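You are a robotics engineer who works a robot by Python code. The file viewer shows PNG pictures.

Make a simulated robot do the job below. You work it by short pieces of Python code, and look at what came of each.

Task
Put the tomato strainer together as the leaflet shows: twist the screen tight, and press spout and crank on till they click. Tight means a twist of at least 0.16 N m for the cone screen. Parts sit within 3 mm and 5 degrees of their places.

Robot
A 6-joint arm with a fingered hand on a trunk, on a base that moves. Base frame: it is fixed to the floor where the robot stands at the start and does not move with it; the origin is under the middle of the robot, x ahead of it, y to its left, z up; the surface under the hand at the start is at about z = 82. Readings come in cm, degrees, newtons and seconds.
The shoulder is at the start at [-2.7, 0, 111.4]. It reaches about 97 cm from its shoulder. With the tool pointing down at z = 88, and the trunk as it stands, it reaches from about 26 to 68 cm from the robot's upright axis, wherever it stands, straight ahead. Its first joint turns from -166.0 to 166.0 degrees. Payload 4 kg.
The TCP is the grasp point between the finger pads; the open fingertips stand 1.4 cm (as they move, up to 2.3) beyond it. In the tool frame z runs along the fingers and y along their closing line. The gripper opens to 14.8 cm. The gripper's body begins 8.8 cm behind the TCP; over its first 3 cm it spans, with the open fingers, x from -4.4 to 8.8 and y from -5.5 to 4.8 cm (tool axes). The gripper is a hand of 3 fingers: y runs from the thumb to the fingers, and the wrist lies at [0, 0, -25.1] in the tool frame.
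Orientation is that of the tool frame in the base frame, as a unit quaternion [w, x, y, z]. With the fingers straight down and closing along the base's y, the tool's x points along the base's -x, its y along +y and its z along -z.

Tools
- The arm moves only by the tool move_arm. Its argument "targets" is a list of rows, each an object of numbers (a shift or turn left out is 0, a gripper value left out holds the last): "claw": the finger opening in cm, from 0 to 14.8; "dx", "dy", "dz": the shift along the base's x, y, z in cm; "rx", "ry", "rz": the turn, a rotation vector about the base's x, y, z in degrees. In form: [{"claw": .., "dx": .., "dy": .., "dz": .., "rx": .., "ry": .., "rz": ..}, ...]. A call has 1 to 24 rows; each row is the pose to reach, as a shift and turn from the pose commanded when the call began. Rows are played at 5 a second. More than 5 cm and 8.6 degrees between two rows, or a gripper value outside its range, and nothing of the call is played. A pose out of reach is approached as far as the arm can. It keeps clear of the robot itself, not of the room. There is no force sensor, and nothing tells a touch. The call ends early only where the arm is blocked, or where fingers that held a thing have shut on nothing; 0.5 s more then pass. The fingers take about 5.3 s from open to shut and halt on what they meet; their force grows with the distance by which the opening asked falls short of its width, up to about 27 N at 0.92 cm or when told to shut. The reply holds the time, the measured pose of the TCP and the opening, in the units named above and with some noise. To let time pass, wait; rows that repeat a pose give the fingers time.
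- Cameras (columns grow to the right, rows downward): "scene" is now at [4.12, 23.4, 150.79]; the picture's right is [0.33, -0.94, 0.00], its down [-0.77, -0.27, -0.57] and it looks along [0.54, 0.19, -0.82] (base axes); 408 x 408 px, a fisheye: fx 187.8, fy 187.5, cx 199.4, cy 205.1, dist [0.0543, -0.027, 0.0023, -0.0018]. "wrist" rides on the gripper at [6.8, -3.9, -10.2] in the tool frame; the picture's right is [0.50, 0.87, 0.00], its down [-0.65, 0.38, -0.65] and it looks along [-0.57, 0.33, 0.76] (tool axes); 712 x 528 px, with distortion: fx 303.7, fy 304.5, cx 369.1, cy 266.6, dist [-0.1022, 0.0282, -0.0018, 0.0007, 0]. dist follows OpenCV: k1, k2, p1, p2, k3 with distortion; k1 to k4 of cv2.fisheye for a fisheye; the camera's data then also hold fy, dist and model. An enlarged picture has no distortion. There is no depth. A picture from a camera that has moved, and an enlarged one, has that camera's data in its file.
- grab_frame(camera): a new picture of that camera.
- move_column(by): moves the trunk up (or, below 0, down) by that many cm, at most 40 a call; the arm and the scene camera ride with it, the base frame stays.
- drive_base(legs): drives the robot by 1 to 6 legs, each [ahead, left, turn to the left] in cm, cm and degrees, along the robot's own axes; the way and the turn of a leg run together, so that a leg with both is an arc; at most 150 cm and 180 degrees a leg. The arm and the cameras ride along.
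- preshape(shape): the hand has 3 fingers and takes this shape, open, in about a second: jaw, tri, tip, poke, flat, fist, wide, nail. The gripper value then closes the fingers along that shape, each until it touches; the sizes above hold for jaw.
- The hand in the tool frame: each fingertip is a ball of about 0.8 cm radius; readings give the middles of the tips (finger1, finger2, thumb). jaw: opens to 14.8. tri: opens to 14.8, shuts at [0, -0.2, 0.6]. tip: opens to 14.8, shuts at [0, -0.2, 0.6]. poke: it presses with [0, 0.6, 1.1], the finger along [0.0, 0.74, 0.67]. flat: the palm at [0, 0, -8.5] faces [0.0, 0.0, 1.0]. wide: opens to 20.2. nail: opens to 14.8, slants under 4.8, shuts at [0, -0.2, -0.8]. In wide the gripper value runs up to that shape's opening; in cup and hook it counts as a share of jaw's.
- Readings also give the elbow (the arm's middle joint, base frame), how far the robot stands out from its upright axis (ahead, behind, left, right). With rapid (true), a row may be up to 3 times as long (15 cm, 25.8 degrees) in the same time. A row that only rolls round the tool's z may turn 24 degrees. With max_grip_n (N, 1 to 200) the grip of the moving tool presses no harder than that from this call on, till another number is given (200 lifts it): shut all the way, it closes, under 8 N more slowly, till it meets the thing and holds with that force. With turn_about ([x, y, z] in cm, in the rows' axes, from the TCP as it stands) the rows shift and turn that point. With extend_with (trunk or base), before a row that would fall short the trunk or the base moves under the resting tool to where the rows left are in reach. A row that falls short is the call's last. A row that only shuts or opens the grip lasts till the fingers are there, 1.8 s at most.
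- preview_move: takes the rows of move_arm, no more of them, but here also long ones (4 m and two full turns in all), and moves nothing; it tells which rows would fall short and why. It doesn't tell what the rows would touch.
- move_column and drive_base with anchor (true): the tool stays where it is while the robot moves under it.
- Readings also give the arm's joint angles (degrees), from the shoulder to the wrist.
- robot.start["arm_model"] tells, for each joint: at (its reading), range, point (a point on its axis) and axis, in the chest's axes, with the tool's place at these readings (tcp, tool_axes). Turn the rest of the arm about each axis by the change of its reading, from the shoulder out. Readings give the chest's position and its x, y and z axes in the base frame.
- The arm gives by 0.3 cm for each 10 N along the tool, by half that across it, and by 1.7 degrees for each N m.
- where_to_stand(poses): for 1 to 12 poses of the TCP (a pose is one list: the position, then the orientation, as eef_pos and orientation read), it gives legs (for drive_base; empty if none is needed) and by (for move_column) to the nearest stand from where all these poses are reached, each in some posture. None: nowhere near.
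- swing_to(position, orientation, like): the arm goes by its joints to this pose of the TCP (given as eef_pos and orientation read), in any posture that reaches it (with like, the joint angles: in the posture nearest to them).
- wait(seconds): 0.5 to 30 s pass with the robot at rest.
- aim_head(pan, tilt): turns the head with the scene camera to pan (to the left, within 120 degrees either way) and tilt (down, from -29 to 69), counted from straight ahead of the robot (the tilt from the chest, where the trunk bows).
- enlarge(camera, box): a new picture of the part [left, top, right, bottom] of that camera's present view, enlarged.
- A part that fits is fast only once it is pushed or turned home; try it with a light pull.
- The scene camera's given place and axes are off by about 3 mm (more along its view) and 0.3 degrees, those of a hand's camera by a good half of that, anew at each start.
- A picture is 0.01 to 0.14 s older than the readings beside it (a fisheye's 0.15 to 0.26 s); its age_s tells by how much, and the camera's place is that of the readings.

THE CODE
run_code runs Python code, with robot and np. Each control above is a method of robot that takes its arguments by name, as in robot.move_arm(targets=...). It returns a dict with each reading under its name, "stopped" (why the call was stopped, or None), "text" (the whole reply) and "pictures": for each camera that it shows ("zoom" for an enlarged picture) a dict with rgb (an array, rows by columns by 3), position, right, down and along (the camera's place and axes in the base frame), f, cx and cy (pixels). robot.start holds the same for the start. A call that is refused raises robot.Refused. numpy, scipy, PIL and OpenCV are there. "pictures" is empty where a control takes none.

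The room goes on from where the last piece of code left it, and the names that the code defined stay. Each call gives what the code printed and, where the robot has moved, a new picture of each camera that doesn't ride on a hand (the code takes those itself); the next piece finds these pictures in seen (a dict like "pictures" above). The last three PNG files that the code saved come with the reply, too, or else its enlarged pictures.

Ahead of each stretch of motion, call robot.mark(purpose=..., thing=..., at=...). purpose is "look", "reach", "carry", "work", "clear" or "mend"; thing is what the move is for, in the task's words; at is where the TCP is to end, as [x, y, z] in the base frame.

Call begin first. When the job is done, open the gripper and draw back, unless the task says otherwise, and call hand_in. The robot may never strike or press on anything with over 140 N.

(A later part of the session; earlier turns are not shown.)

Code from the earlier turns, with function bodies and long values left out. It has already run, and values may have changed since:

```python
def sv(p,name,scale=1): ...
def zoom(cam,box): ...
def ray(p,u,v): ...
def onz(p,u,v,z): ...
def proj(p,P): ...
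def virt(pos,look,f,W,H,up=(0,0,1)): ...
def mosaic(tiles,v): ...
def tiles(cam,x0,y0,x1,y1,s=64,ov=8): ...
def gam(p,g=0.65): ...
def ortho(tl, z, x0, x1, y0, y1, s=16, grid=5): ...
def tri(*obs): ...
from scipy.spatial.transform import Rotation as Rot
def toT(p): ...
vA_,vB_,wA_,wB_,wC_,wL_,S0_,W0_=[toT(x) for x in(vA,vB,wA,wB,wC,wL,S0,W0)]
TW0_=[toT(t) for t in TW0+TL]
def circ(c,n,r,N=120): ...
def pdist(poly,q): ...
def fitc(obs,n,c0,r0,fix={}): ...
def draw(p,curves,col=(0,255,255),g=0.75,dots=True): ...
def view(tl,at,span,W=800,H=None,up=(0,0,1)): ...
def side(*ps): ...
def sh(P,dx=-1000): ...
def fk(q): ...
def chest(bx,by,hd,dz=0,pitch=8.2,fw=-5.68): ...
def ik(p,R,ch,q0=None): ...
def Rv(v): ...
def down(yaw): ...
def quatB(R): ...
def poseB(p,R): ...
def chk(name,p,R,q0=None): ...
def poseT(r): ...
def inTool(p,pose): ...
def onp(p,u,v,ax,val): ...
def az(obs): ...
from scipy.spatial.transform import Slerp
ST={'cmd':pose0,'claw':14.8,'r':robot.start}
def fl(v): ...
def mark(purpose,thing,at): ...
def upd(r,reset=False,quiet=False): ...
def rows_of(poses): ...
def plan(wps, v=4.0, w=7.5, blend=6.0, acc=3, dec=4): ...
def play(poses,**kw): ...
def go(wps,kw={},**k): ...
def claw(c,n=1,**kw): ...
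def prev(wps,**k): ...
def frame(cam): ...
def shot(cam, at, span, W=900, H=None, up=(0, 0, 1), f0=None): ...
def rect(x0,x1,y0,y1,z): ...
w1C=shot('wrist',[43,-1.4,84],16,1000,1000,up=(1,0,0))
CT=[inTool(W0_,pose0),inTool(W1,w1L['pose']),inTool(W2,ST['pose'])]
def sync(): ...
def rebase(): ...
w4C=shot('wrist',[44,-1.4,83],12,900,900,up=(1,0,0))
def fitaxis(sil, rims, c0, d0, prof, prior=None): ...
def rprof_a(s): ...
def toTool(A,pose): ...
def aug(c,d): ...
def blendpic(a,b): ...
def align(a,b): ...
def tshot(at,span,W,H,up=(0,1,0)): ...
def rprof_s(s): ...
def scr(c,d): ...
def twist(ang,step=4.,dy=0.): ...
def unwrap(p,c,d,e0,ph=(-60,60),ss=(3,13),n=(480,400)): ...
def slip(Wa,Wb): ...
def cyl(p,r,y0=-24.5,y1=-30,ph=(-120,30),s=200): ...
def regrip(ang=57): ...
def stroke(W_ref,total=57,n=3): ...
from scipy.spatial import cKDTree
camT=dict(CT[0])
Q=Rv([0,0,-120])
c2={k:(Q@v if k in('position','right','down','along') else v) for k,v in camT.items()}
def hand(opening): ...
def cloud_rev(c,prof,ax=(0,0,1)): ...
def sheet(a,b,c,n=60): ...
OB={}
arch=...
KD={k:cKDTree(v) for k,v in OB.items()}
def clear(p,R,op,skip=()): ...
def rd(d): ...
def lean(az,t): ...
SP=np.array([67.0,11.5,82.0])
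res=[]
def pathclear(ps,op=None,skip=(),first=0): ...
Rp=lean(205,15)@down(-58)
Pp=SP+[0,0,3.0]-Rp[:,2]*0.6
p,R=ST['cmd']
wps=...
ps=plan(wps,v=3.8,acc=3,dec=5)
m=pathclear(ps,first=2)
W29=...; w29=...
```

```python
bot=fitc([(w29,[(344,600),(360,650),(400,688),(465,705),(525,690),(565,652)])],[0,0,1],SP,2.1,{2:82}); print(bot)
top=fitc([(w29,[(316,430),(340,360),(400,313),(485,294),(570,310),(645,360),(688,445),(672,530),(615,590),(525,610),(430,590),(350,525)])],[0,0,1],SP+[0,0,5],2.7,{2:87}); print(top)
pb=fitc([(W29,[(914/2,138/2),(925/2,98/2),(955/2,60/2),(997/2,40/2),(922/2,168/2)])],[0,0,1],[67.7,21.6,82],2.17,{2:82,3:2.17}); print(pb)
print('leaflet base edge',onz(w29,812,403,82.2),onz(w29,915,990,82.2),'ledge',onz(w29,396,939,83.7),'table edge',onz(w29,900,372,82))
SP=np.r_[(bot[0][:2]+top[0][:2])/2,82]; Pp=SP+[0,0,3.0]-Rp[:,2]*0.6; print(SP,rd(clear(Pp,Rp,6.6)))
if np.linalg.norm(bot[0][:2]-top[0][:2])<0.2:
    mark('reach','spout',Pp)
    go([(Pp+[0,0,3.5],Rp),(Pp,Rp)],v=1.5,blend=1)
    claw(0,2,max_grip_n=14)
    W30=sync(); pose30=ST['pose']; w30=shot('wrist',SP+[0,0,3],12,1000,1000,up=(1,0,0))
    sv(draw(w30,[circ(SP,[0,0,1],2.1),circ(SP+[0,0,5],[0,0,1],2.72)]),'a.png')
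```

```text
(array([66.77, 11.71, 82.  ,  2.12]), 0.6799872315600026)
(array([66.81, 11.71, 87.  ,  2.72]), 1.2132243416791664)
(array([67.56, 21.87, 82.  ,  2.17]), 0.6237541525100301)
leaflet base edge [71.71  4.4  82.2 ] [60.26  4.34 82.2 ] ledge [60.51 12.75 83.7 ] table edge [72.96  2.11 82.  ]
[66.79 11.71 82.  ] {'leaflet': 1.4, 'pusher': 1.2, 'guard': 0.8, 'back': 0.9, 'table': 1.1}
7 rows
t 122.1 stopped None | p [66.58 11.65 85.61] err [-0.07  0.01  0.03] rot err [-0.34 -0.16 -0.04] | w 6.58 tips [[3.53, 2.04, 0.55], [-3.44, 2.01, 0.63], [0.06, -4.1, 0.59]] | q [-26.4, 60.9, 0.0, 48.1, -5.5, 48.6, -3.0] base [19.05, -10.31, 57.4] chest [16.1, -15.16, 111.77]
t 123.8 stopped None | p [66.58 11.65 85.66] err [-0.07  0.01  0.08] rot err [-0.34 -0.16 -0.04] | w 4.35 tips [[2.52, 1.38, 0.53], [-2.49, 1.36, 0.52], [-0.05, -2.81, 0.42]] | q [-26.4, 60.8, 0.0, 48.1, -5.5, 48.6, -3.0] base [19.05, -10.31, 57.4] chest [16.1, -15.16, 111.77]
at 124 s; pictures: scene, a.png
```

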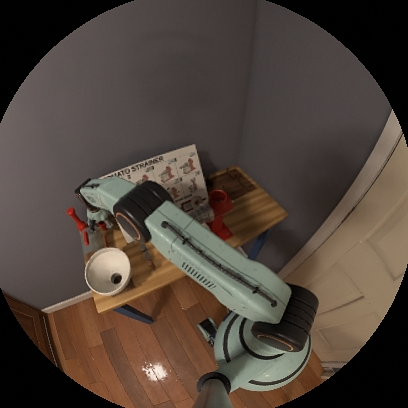

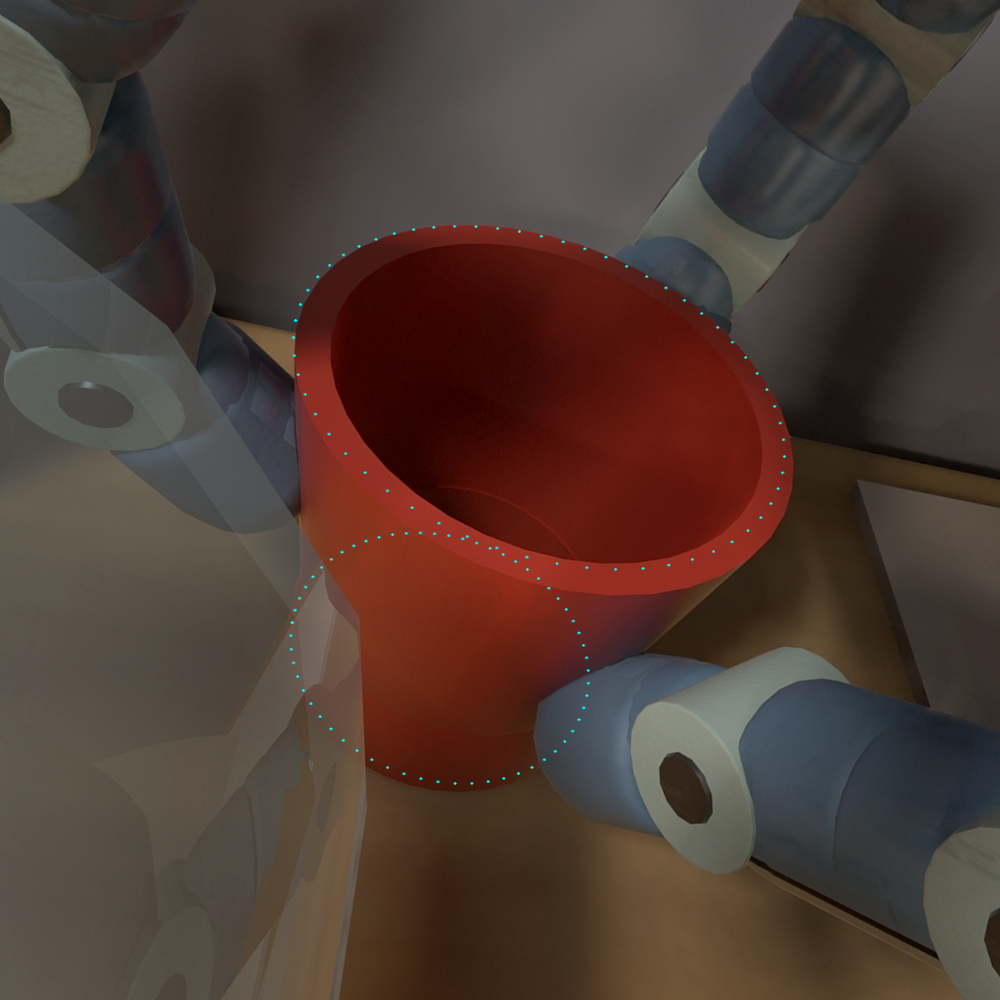

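```python
p,R=ST['cmd']
ps=plan([(p+[0,0,12],R),(p+[-3,0,19],R)],v=3,acc=4,dec=3); pathclear(ps,4.4,('table',))
mark('carry','spout',ps[-1][0]); play(ps)
W31=sync(); pose31=ST['pose']; sv(blendpic(W30,W31),'a.png',1.5)
w31=tshot([0,0,0.5],11,1000,1000,up=(0,0,-1)); sv(gam(w31,0.6),'b.png')
```

```text
{'leaflet': (1.7, 0), 'pusher': (1.8, 3), 'guard': (1.0, 0), 'back': (1.5, 3)}
t 126.0 stopped None | p [ 63.63  11.58 104.7 ] err [-0.02 -0.06  0.12] rot err [-0.28 -0.26 -0.04] | w 4.35 tips [[2.52, 1.38, 0.53], [-2.49, 1.36, 0.52], [-0.05, -2.81, 0.42]] | q [-28.6, 43.9, 0.0, 50.2, -5.6, 63.6, -2.1] base [19.05, -10.31, 57.4] chest [16.09, -15.17, 111.77]
at 126 s; pictures: scene, a.png, b.png
```

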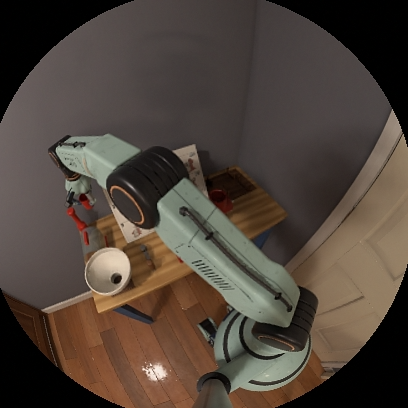

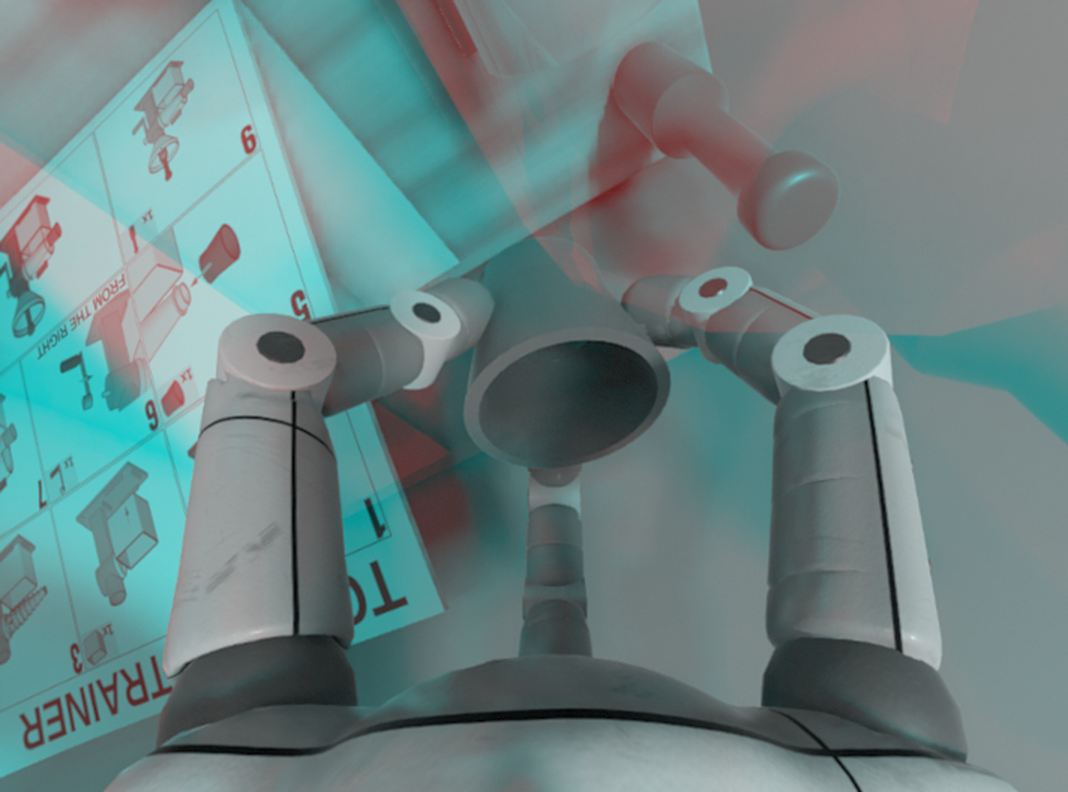

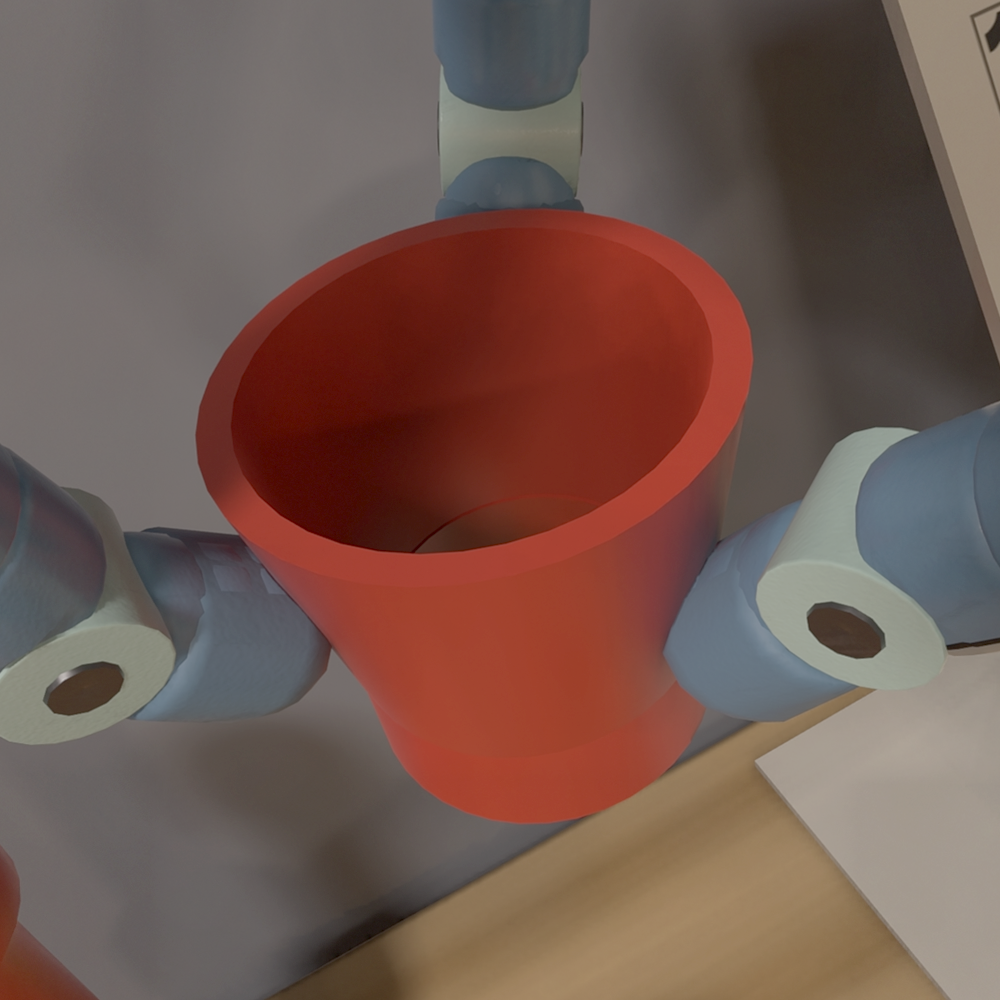

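```python
C31=fitaxis([],[(w31,5.0,2.72,[(196,440),(225,350),(320,265),(430,222),(530,209),(640,228),(725,285),(753,360),(725,445),(640,520),(520,572),(410,587),(300,570),(225,515)]),(w31,0,2.12,[(392,745),(430,790),(490,818),(545,824),(620,803),(680,758),(702,715)])],pose31[0]+[0.15,0.07,-3.6],[0,0,1],None)
cp,dp=toTool(C31,pose31); print(cp,dp,np.degrees(np.arccos(-dp[2])))
def spo(c,d): return [circ(np.array(c)+np.array(d)*s,d,r) for s,r in[(0,2.12),(1.5,2.12),(5,2.72)]]
def place_R(dtool,axis,leandir):
    # orientation that puts tool-fixed axis dtool on 'axis', the wrist leaning toward leandir
    m=np.array([0,0,-1.])-dtool*(-dtool[2]); m/=np.linalg.norm(m); A=np.stack([m,dtool,np.cross(m,dtool)],1)
    l=np.array(leandir,float); l/=np.linalg.norm(l); B=np.stack([l,axis,np.cross(l,axis)],1); return B@A.T
Rq=place_R(dp,np.array([0,1.,0]),[-0.15,0,1]); Pq=np.array([40.13,-10.9,98.1])-Rq@cp
print(Pq,rd(clear(Pq,Rq,4.3))); chk('place',Pq,Rq,[-43,48,0,89,-49,104,-31])
p,R=ST['cmd']; sl=Slerp([0,1],Rot.from_matrix([R,Rq])); print(np.degrees(Rot.from_matrix(Rq@R.T).magnitude()))
wps=[([50,4,107],sl(0.4).as_matrix()),(Pq+[1,1.5,4],sl(0.93).as_matrix()),(Pq,Rq)]
ps=plan(wps,v=3,w=7.5,acc=3,dec=4); print(len(ps)); pathclear(ps,4.3); prev(wps)
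q=ST['r']['joint angles']
for a,b,c in ps[::2]: q=chk('',a,b,q)
```

```text
c [ 63.69  11.77 101.24] d [-0.0369, -0.0156, 0.9992] res [-0.    0.01  0.02  0.01  0.   -0.02 -0.02  0.01  0.02 -0.02 -0.01 -0.    0.02 -0.01 -0.02 -0.02 -0.01  0.02  0.01  0.02 -0.03]
[ 0.22 -0.78  3.38] [-0.03  0.22 -0.97] 12.934895137153944
[40.24 -7.43 98.09] {'hopper': 1.7, 'body': 2.7}
place          [-43.  49.   0.  90. -51. 104. -23.] 0.0 elbow [ 24.22  -0.55 129.53] wrist [ 39.41  17.   103.65]
104.91398226656973
18
{'leaflet': (2.3, 1), 'hopper': (1.7, 17), 'body': (2.7, 17), 'back': (5.1, 0)}
17 rows
every row is in reach
fingertips at the last pose, as now bent (base frame): [[26.9, 27.6, 96.6], [29.4, 31.9, 96.7], [28.9, 29.2, 100.7]]
               [-29.  44.   0.  50.  -6.  66.  -3.] 0.0 elbow [ 27.19  -7.69 131.86] wrist [ 57.47   9.17 129.11]
               [-31.  42.   0.  52. -12.  75.  -6.] 0.0 elbow [ 26.18  -7.2  132.87] wrist [ 55.85  10.71 130.22]
               [-34.  40.   0.  55. -18.  85.  -9.] 0.0 elbow [ 24.83  -6.57 134.07] wrist [ 53.48  12.79 130.44]
               [-36.  39.   0.  61. -24.  91. -13.] 0.0 elbow [ 23.73  -5.96 134.87] wrist [ 51.07  14.63 128.77]
               [-38.  40.   0.  65. -31.  97. -17.] 0.0 elbow [ 23.49  -4.82 134.33] wrist [ 49.35  16.61 125.33]
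               [-40.  41.   0.  71. -37. 101. -20.] 0.0 elbow [ 23.35  -3.77 133.69] wrist [ 47.19  17.85 120.54]
               [-42.  43.   0.  78. -44. 104. -23.] 0.0 elbow [ 23.34  -2.62 132.73] wrist [ 44.54  18.5  115.04]
               [-43.  46.   0.  85. -49. 106. -25.] 0.0 elbow [ 23.49  -1.48 131.49] wrist [ 41.57  18.27 109.31]
               [-43.  48.   0.  89. -51. 104. -23.] 0.0 elbow [ 24.05  -0.77 130.02] wrist [ 39.73  17.16 104.69]
at 126 s; pictures: scene
```

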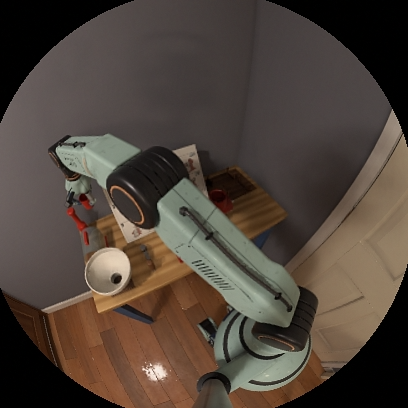

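```python
wps[0]=([50,7.5,107],wps[0][1]); ps=plan(wps,v=3,w=7.5,acc=3,dec=5); pathclear(ps,4.3)
mark('carry','spout',Pq); play(ps)
W32=sync(); pose32=ST['pose']; Ce=(pose32[0]+pose32[1]@cp,pose32[1]@dp); print(Ce)
SCR=scr([40.13,-28.32,98.1],[0,1,0])
sv(blendpic(W31,W32),'a.png',1.5)
w32=shot('wrist',[40.13,-11,98.1],10,900,900,up=(0,-1,0)); s32=shot('scene',[40.13,-10.5,98.1],12,900,900)
sv(side(draw(w32,spo(*Ce)+SCR),draw(s32,spo(*Ce)+SCR)),'b.png')
```

```text
{'leaflet': (2.9, 0), 'hopper': (1.7, 17), 'body': (2.7, 17), 'back': (5.1, 0)}
t 130.1 stopped None | p [40.13 -7.4  98.02] err [-0.11  0.03 -0.07] rot err [ 0.15 -0.08  0.32] | w 4.35 tips [[2.52, 1.38, 0.53], [-2.49, 1.36, 0.52], [-0.05, -2.81, 0.42]] | q [-43.1, 48.9, 0.0, 90.0, -51.2, 104.0, -22.3] base [19.05, -10.31, 57.4] chest [16.1, -15.16, 111.78]
(array([ 39.89, -10.98,  98.08]), array([-0.,  1.,  0.]))
at 130 s; pictures: scene, a.png, b.png
```

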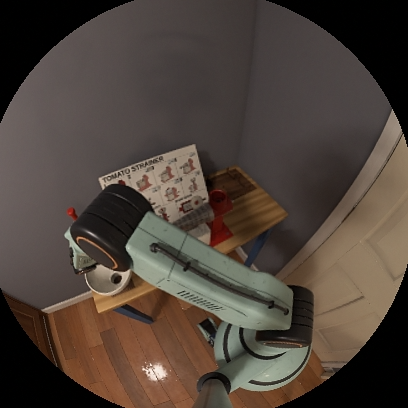

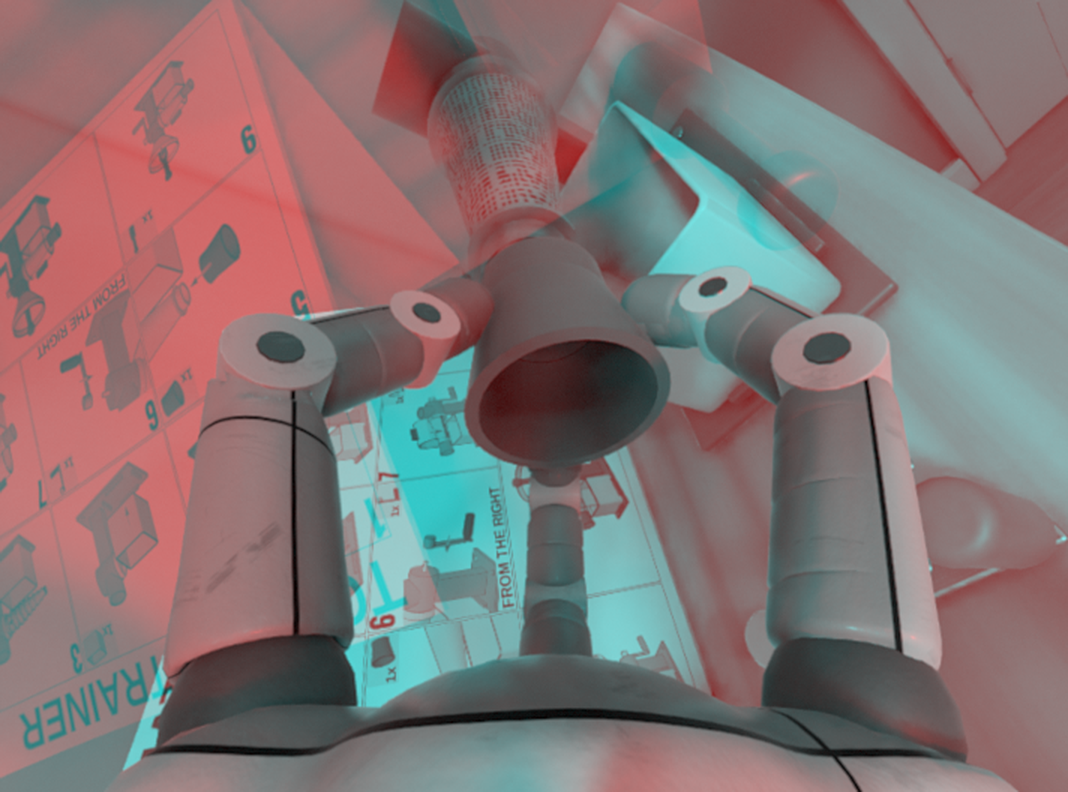

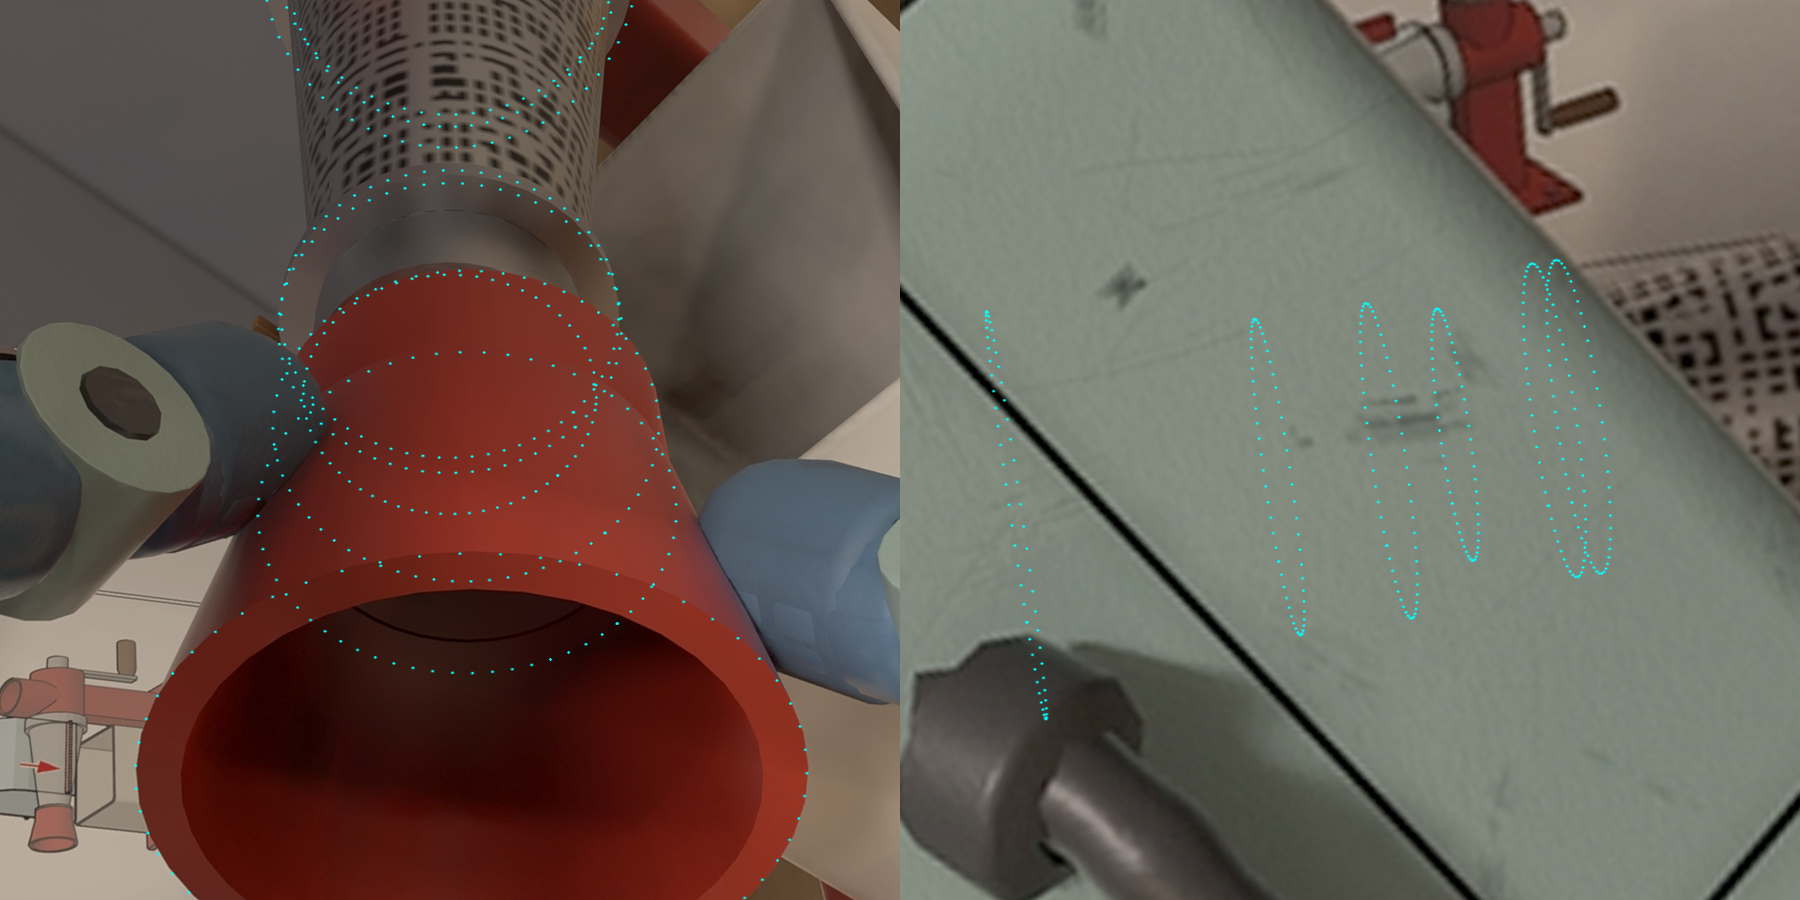

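```python
p,R=ST['cmd']
mark('carry','spout',p+[0.19,-2.0,0.04])
go([(p+[0.19,-0.5,0.04],R),(p+[0.19,-2.0,0.04],R)],v=0.4,acc=2,dec=2,blend=0.2)
W33=sync(); pose33=ST['pose']; Ce=(pose33[0]+pose33[1]@cp,pose33[1]@dp); print(Ce)
sv(blendpic(W32,W33),'a.png',1.5)
w33=shot('wrist',[40.13,-11,98.1],10,900,900,up=(0,-1,0)); sv(side(draw(w33,spo(*Ce)+SCR[3:]),gam(w33)),'b.png')
```

```text
7 rows
t 132.0 stopped None | p [40.42 -9.41 98.2 ] err [-0.01  0.02  0.07] rot err [ 0.36 -0.01  0.33] | w 4.35 tips [[2.52, 1.38, 0.53], [-2.49, 1.36, 0.52], [-0.05, -2.81, 0.42]] | q [-41.4, 47.5, 0.0, 92.8, -52.3, 102.2, -21.9] base [19.05, -10.31, 57.4] chest [16.09, -15.16, 111.77]
(array([ 40.25, -12.96,  98.15]), array([-0.  ,  1.  ,  0.01]))
at 132 s; pictures: scene, a.png, b.png
```

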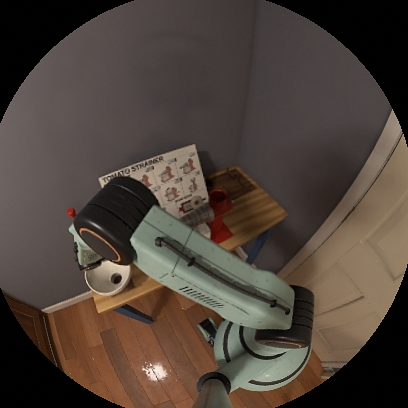

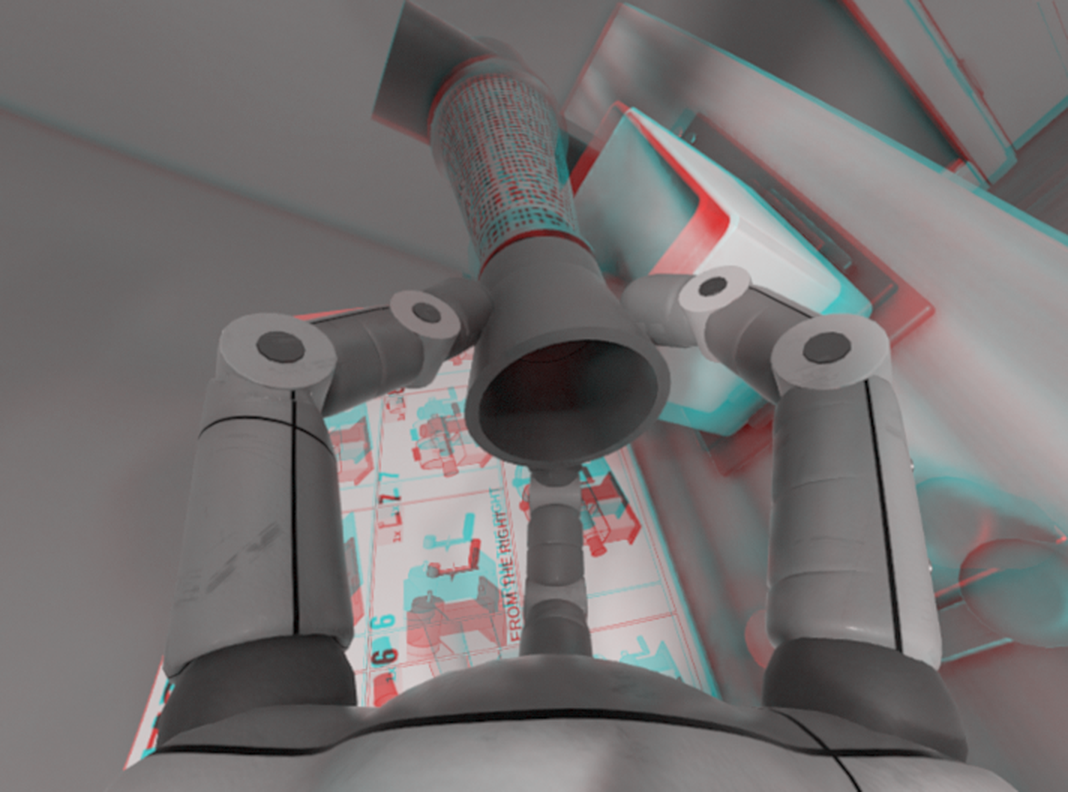

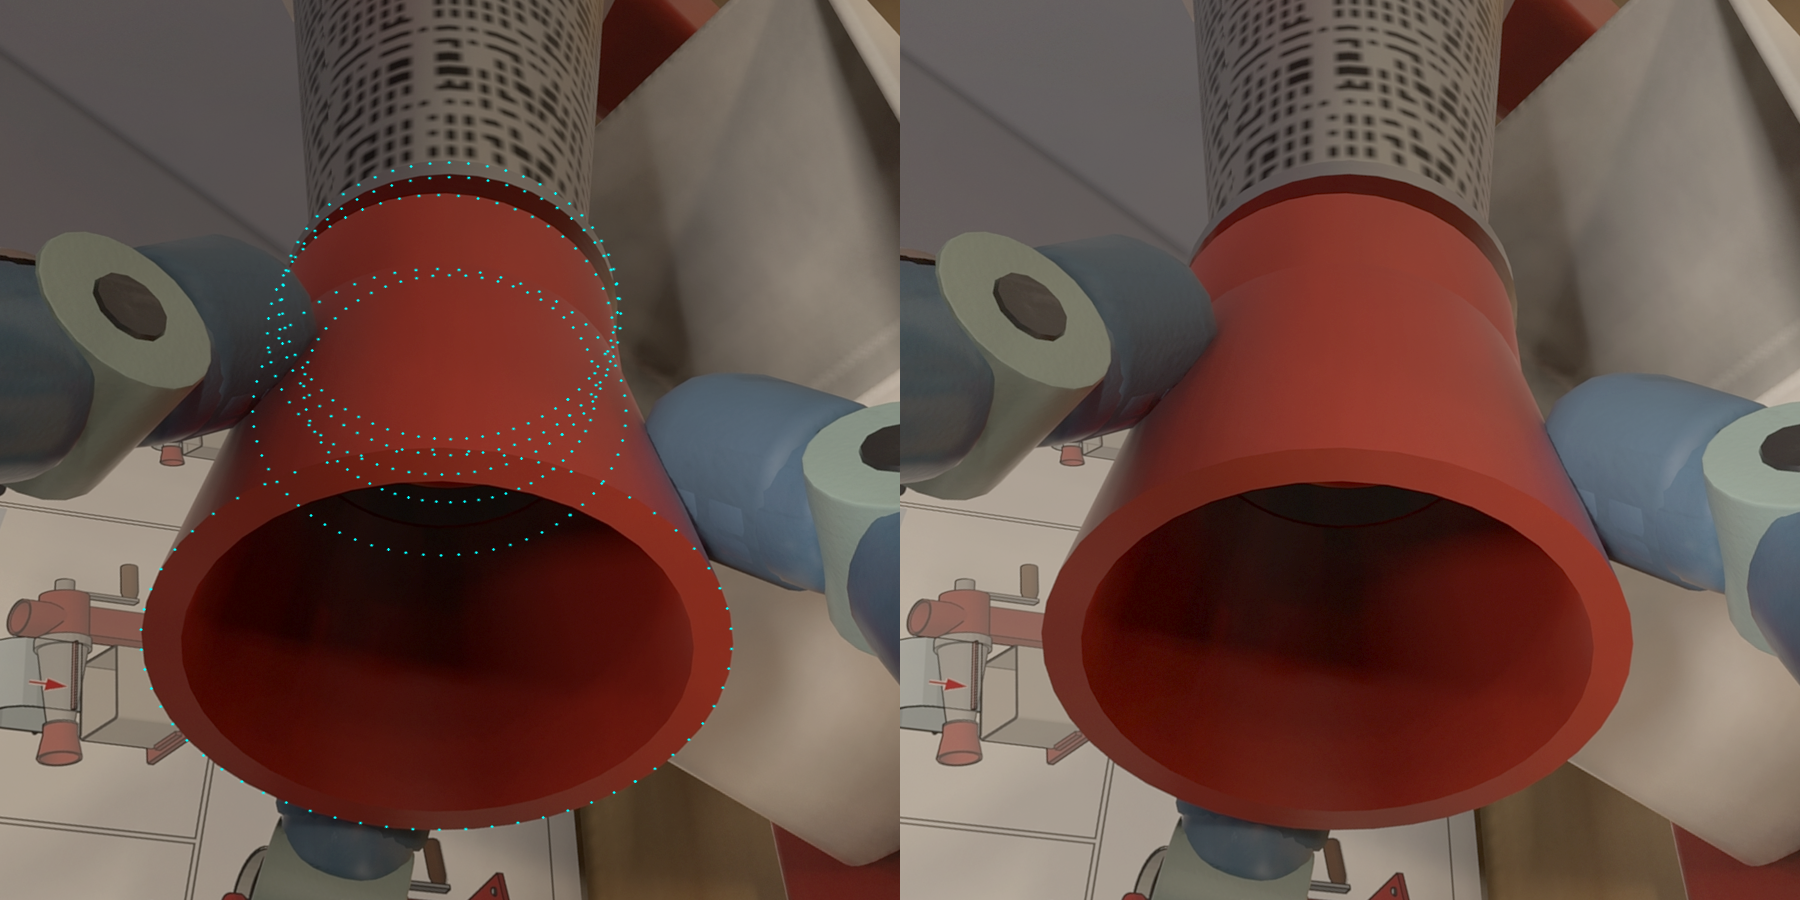

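```python
p,R=ST['cmd']; Pseat=p+[-0.08,-0.33,-0.03]
mark('work','spout',p+[-0.08,-1.1,-0.03])
play(plan([(p+[-0.08,-0.15,-0.03],R,0.),(p+[-0.08,-1.1,-0.06],R,0.)],v=0.18,acc=2,dec=2,blend=0.05),max_grip_n=200)
W34=sync(); pose34=ST['pose']; Ce=(pose34[0]+pose34[1]@cp,pose34[1]@dp); print(Ce)
sv(blendpic(W33,W34),'a.png',1.5)
w34=shot('wrist',[40.13,-11,98.1],10,900,900,up=(0,-1,0)); sv(side(draw(w34,spo(*Ce)+SCR[3:]),gam(w34)),'b.png')
```

```text
t 133.7 stopped None | p [ 40.33 -10.03  98.2 ] err [-0.02  0.5   0.13] rot err [ 0.29 -0.15  0.31] | w 4.39 tips [[2.35, 1.46, 0.47], [-2.47, 1.5, 0.5], [-0.03, -2.62, 0.38]] | q [-40.9, 46.9, 0.0, 94.1, -52.7, 101.5, -21.4] base [19.04, -10.3, 57.4] chest [15.97, -15.05, 111.8]
(array([ 40.23, -13.6 ,  98.13]), array([-0.01,  1.  ,  0.  ]))
at 134 s; pictures: scene, a.png, b.png
```

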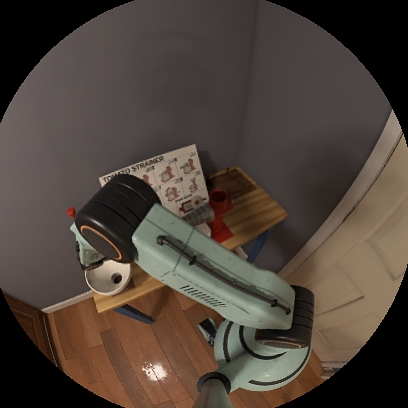

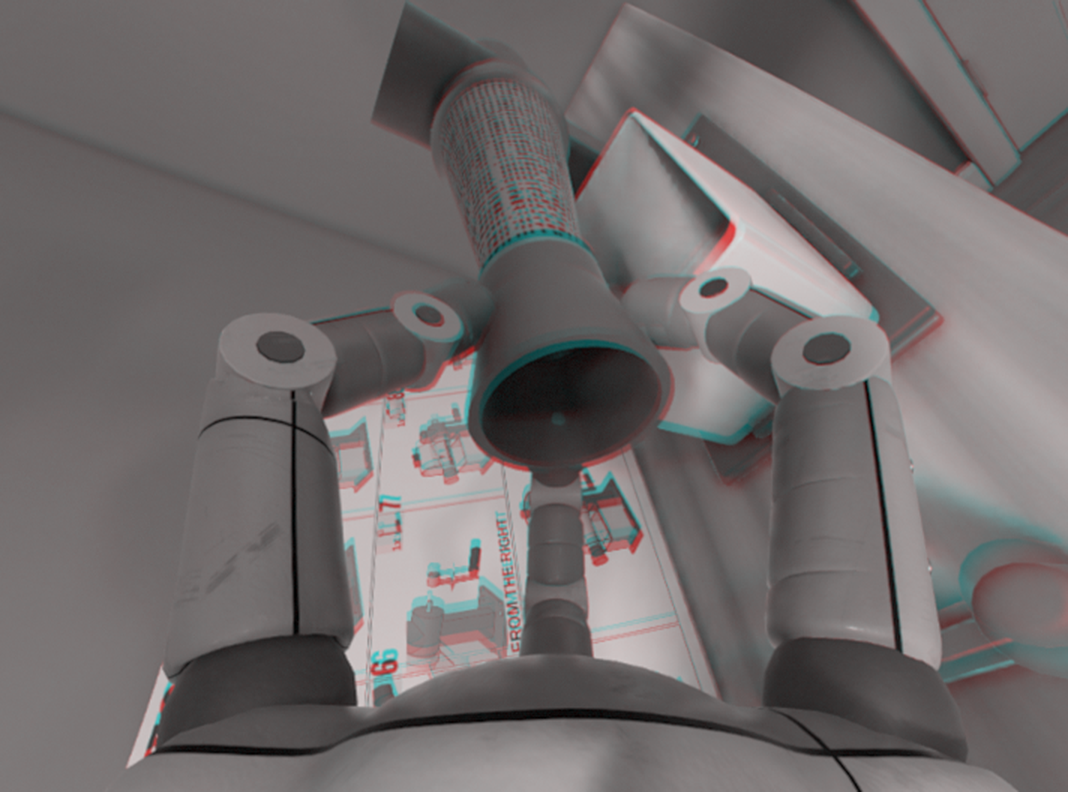

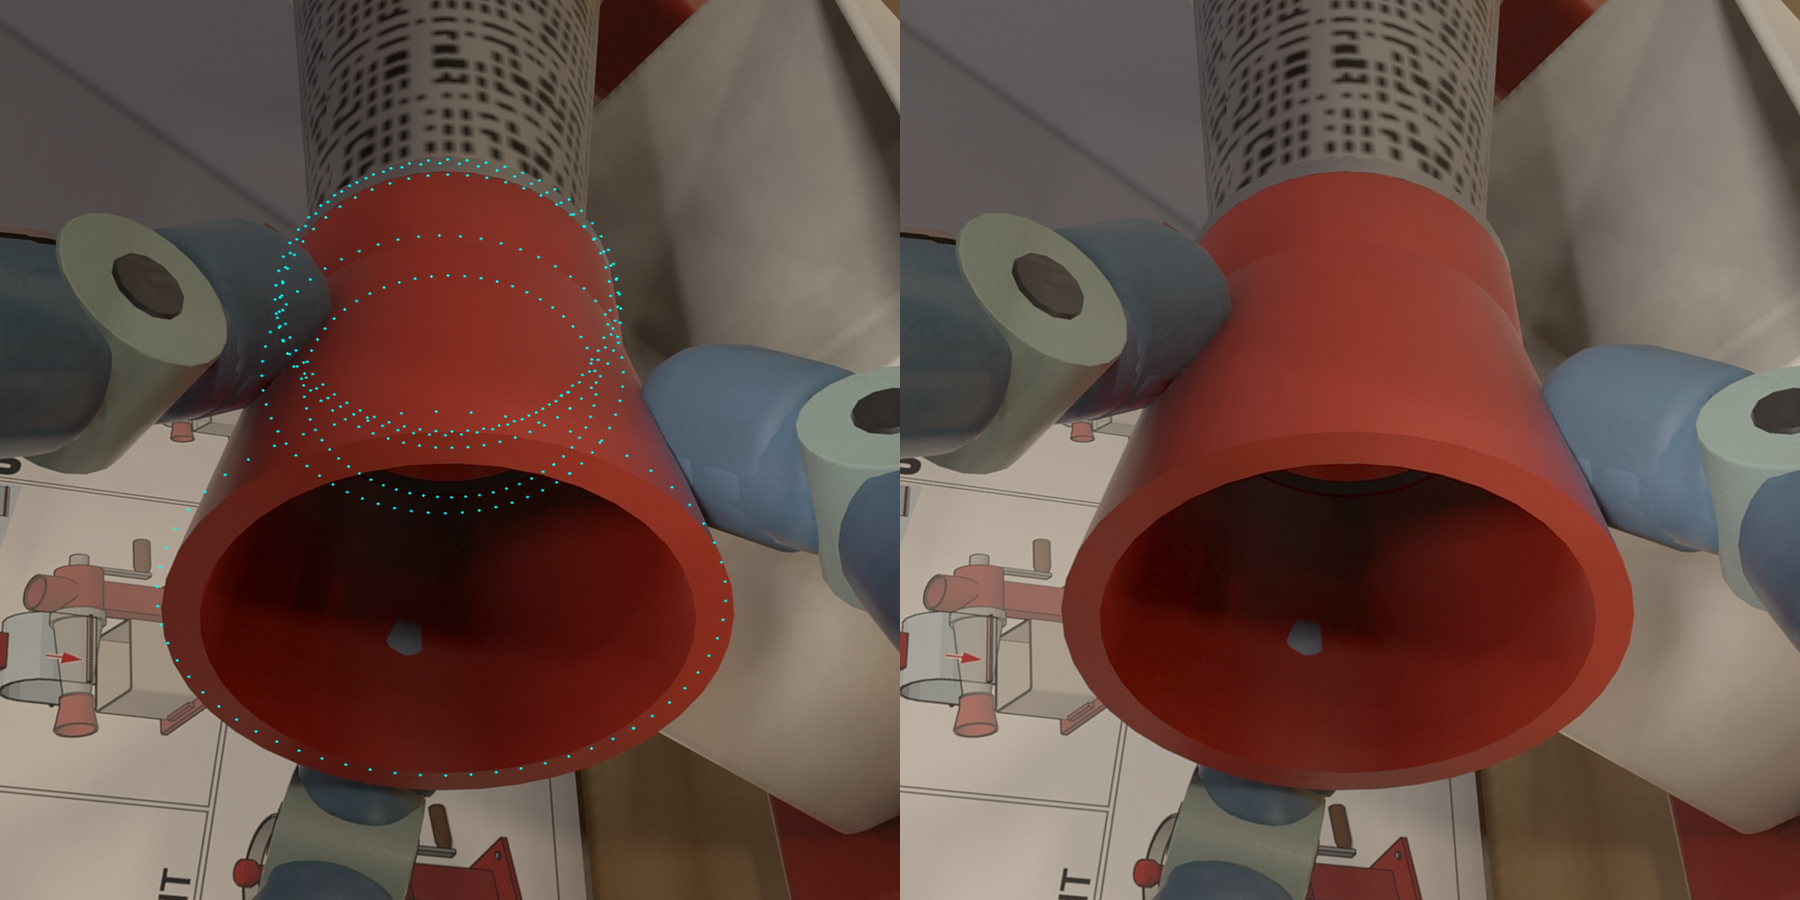

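```python
p,R=ST['cmd']
mark('work','spout',p+[0,0.82,0])
go([(p+[0,0.82,0.03],R)],v=0.2,acc=1,dec=2)
W35=sync(); pose35=ST['pose']; Ce=(pose35[0]+pose35[1]@cp,pose35[1]@dp); print(Ce)
w35=shot('wrist',[40.13,-11,98.1],10,900,900,up=(0,-1,0)); sv(side(draw(w35,spo(*Ce)+SCR[3:]),gam(w35)),'b.png')
```

```text
5 rows
t 134.9 stopped None | p [40.3  -9.89 98.11] err [-0.05 -0.19  0.01] rot err [ 0.25 -0.03  0.21] | w 4.39 tips [[2.45, 1.39, 0.56], [-2.5, 1.32, 0.51], [-0.02, -2.73, 0.43]] | q [-41.1, 47.2, 0.0, 93.5, -52.5, 101.9, -21.7] base [19.06, -10.31, 57.4] chest [16.04, -15.2, 111.76]
(array([ 40.15, -13.37,  98.08]), array([-0.,  1.,  0.]))
at 135 s; pictures: scene, b.png
```

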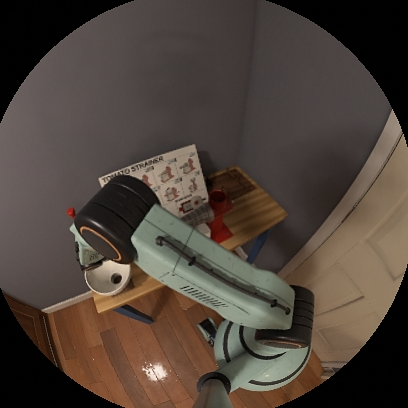

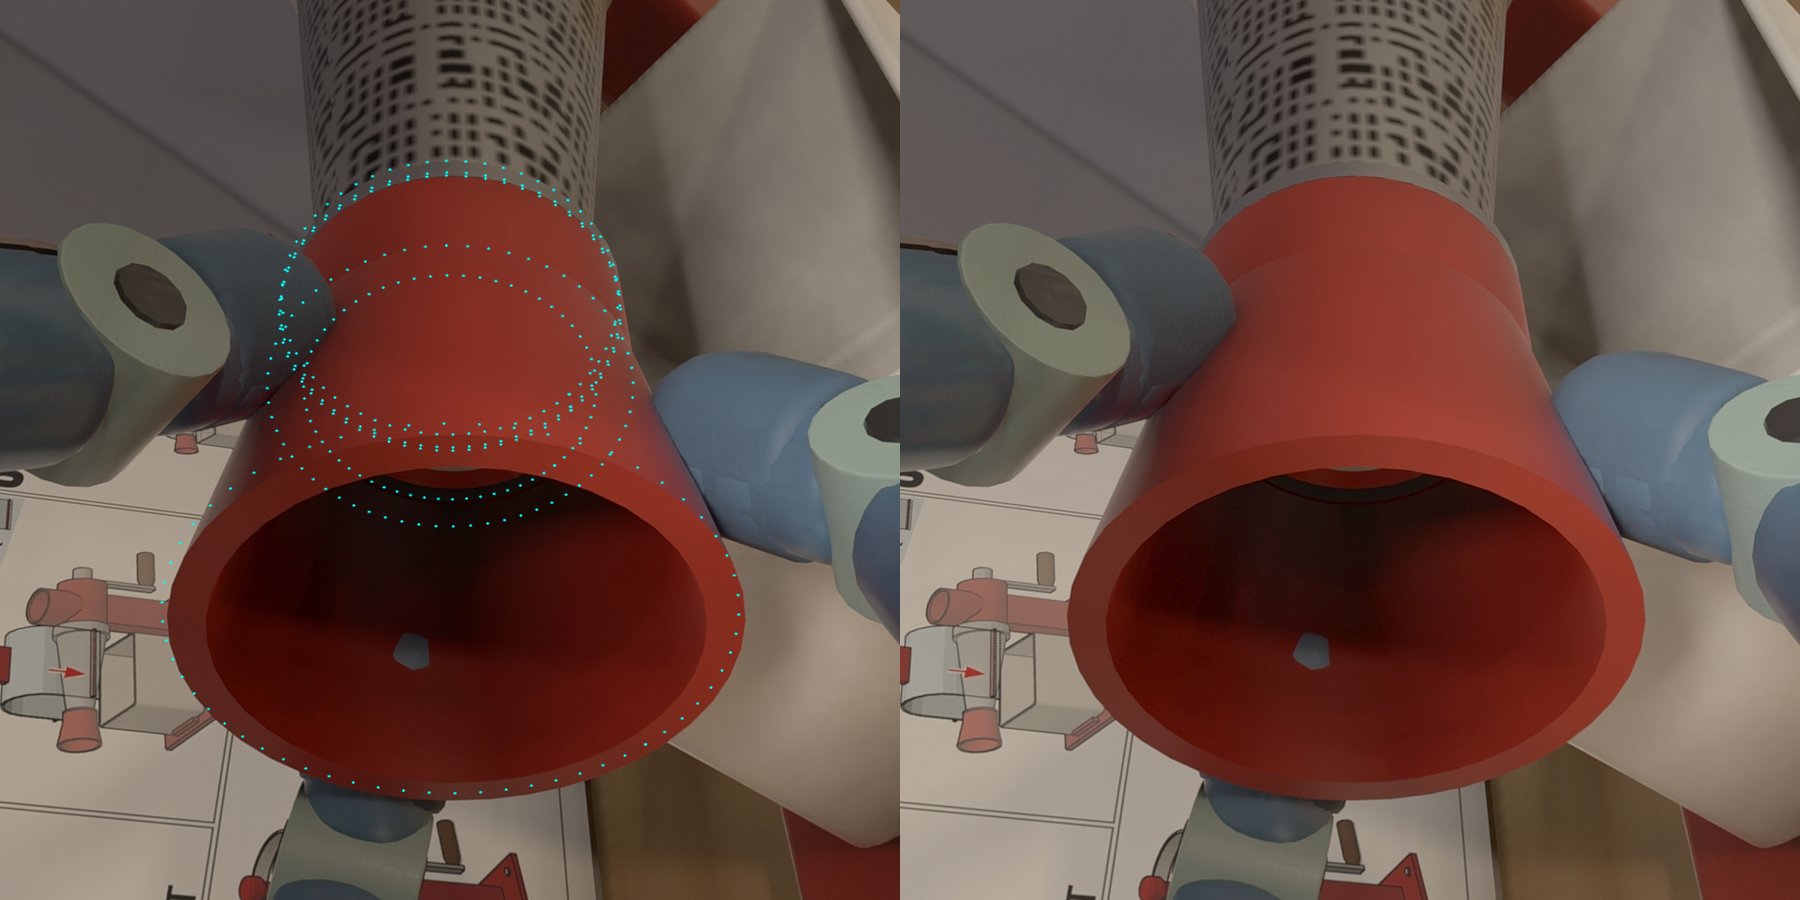

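```python
ht=fitc([(w4C,[(303,270),(320,212),(360,173),(405,162),(450,180),(468,225),(450,280),(410,325),(365,338),(320,318)]),(wC_,[(778,832),(790,808),(815,801),(838,810),(846,833),(835,856),(810,863),(786,854)])],[0,0,1],[46.2,-1.4,84.8],1.25); print(ht)
hb=fitc([(w4C,[(557,300),(548,345),(528,374),(540,255)])],[0,0,1],[46.2,-1.4,82],1.3,{2:82,3:1.3}); print(hb)
print(onz(w4C,415,400,82.6),onz(w4C,419,740,82.6),onz(w4C,524,385,82),onz(w4C,527,790,82),onz(w4C,512,385,82.6))
sv(side(ortho(w1C['tiles'],82.6,33,50,-6,3,55,1),ortho(TW0_,82.6,33,50,-6,3,55,1),ortho(w4C['tiles'],82.6,33,50,-6,3,55,1)),'a.png')
HB=np.array([46.3,-1.45,82.0]); SH=np.array([40.13,-39.25,98.1])
Mc=np.stack([[0,0,1],[-1,0,0],[0,-1,0]],1).astype(float)   # X->Z, Y->-X, Z->-Y
OB['handle']=cloud_rev([36.55,-1.55,82],[(0,1.1),(7.8,1.1)]); KD['handle']=cKDTree(OB['handle'])
res=[]
for t in(14,17,20):
  for azm in range(0,100,15):
    for yaw in range(-180,180,10):
        R=lean(azm,t)@down(yaw); p=HB+[0,0,1.55]-R[:,2]*0.6
        c1=clear(p,R,4.0,('table',)); R2=Mc@R; p2=SH+[0,-0.4,0]+Mc@(p-HB); c2=clear(p2,R2,2.5); c3=clear(p2+[0,2.6,0],R2,4.0)
        res.append((round(min(min(c1.values()),c2['right']),2),t,azm,yaw,rd(c1),round(c2['right'],1),round(c3['body'],1)))
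for t in(14,17,20):
    for x in sorted([x for x in res if x[1]==t],key=lambda x:-x[0])[:6]: print(x)
```

```text
(array([46.28, -1.37, 84.66,  1.27]), 1.3233763135016674)
(array([46.34, -1.25, 82.  ,  1.3 ]), 0.2989244688819532)
[45.05 -0.6  82.6 ] [40.22 -0.7  82.6 ] [45.19 -2.   82.  ] [39.54 -1.96 82.  ] [44.92 -2.14 82.6 ]
(-1.44, 14, 0, -180, {'leaflet': 0.0, 'handle': 4.1}, -1.4, 0.6)
(-1.44, 14, 0, -170, {'leaflet': 0.6, 'hopper': 4.7}, -1.4, 0.5)
(-1.44, 14, 0, -160, {'leaflet': 0.3, 'hopper': 4.1}, -1.4, 0.5)
(-1.44, 14, 0, -150, {'leaflet': 0.2, 'hopper': 3.8}, -1.4, 0.5)
(-1.44, 14, 0, -140, {'leaflet': 0.3, 'hopper': 3.7}, -1.4, 0.5)
(-1.44, 14, 0, -130, {'leaflet': 0.6, 'hopper': 3.7}, -1.4, 0.5)
(-1.08, 17, 0, -180, {'leaflet': -0.6, 'handle': 4.4}, -1.1, 0.5)
(-1.08, 17, 0, -170, {'leaflet': 0.2, 'hopper': 4.8}, -1.1, 0.4)
(-1.08, 17, 0, -160, {'leaflet': 0.0, 'hopper': 4.2}, -1.1, 0.4)
(-1.08, 17, 0, -150, {'leaflet': -0.1, 'hopper': 3.9}, -1.1, 0.4)
(-1.08, 17, 0, -140, {'leaflet': 0.0, 'hopper': 3.7}, -1.1, 0.4)
(-1.08, 17, 0, -130, {'leaflet': 0.3, 'hopper': 3.8}, -1.1, 0.4)
(-0.65, 20, 0, -170, {'leaflet': -0.5, 'hopper': 5.0}, -0.7, 0.4)
(-0.65, 20, 0, -160, {'leaflet': -0.3, 'hopper': 4.4}, -0.7, 0.3)
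(-0.65, 20, 0, -150, {'leaflet': -0.4, 'hopper': 4.0}, -0.7, 0.3)
(-0.65, 20, 0, -140, {'leaflet': -0.3, 'hopper': 3.8}, -0.7, 0.3)
(-0.65, 20, 0, -130, {'leaflet': 0.0, 'hopper': 3.8}, -0.7, 0.4)
(-0.65, 20, 0, -120, {'leaflet': 0.5, 'hopper': 3.4, 'handle': 4.8}, -0.7, 0.4)
at 135 s; pictures: a.png
```

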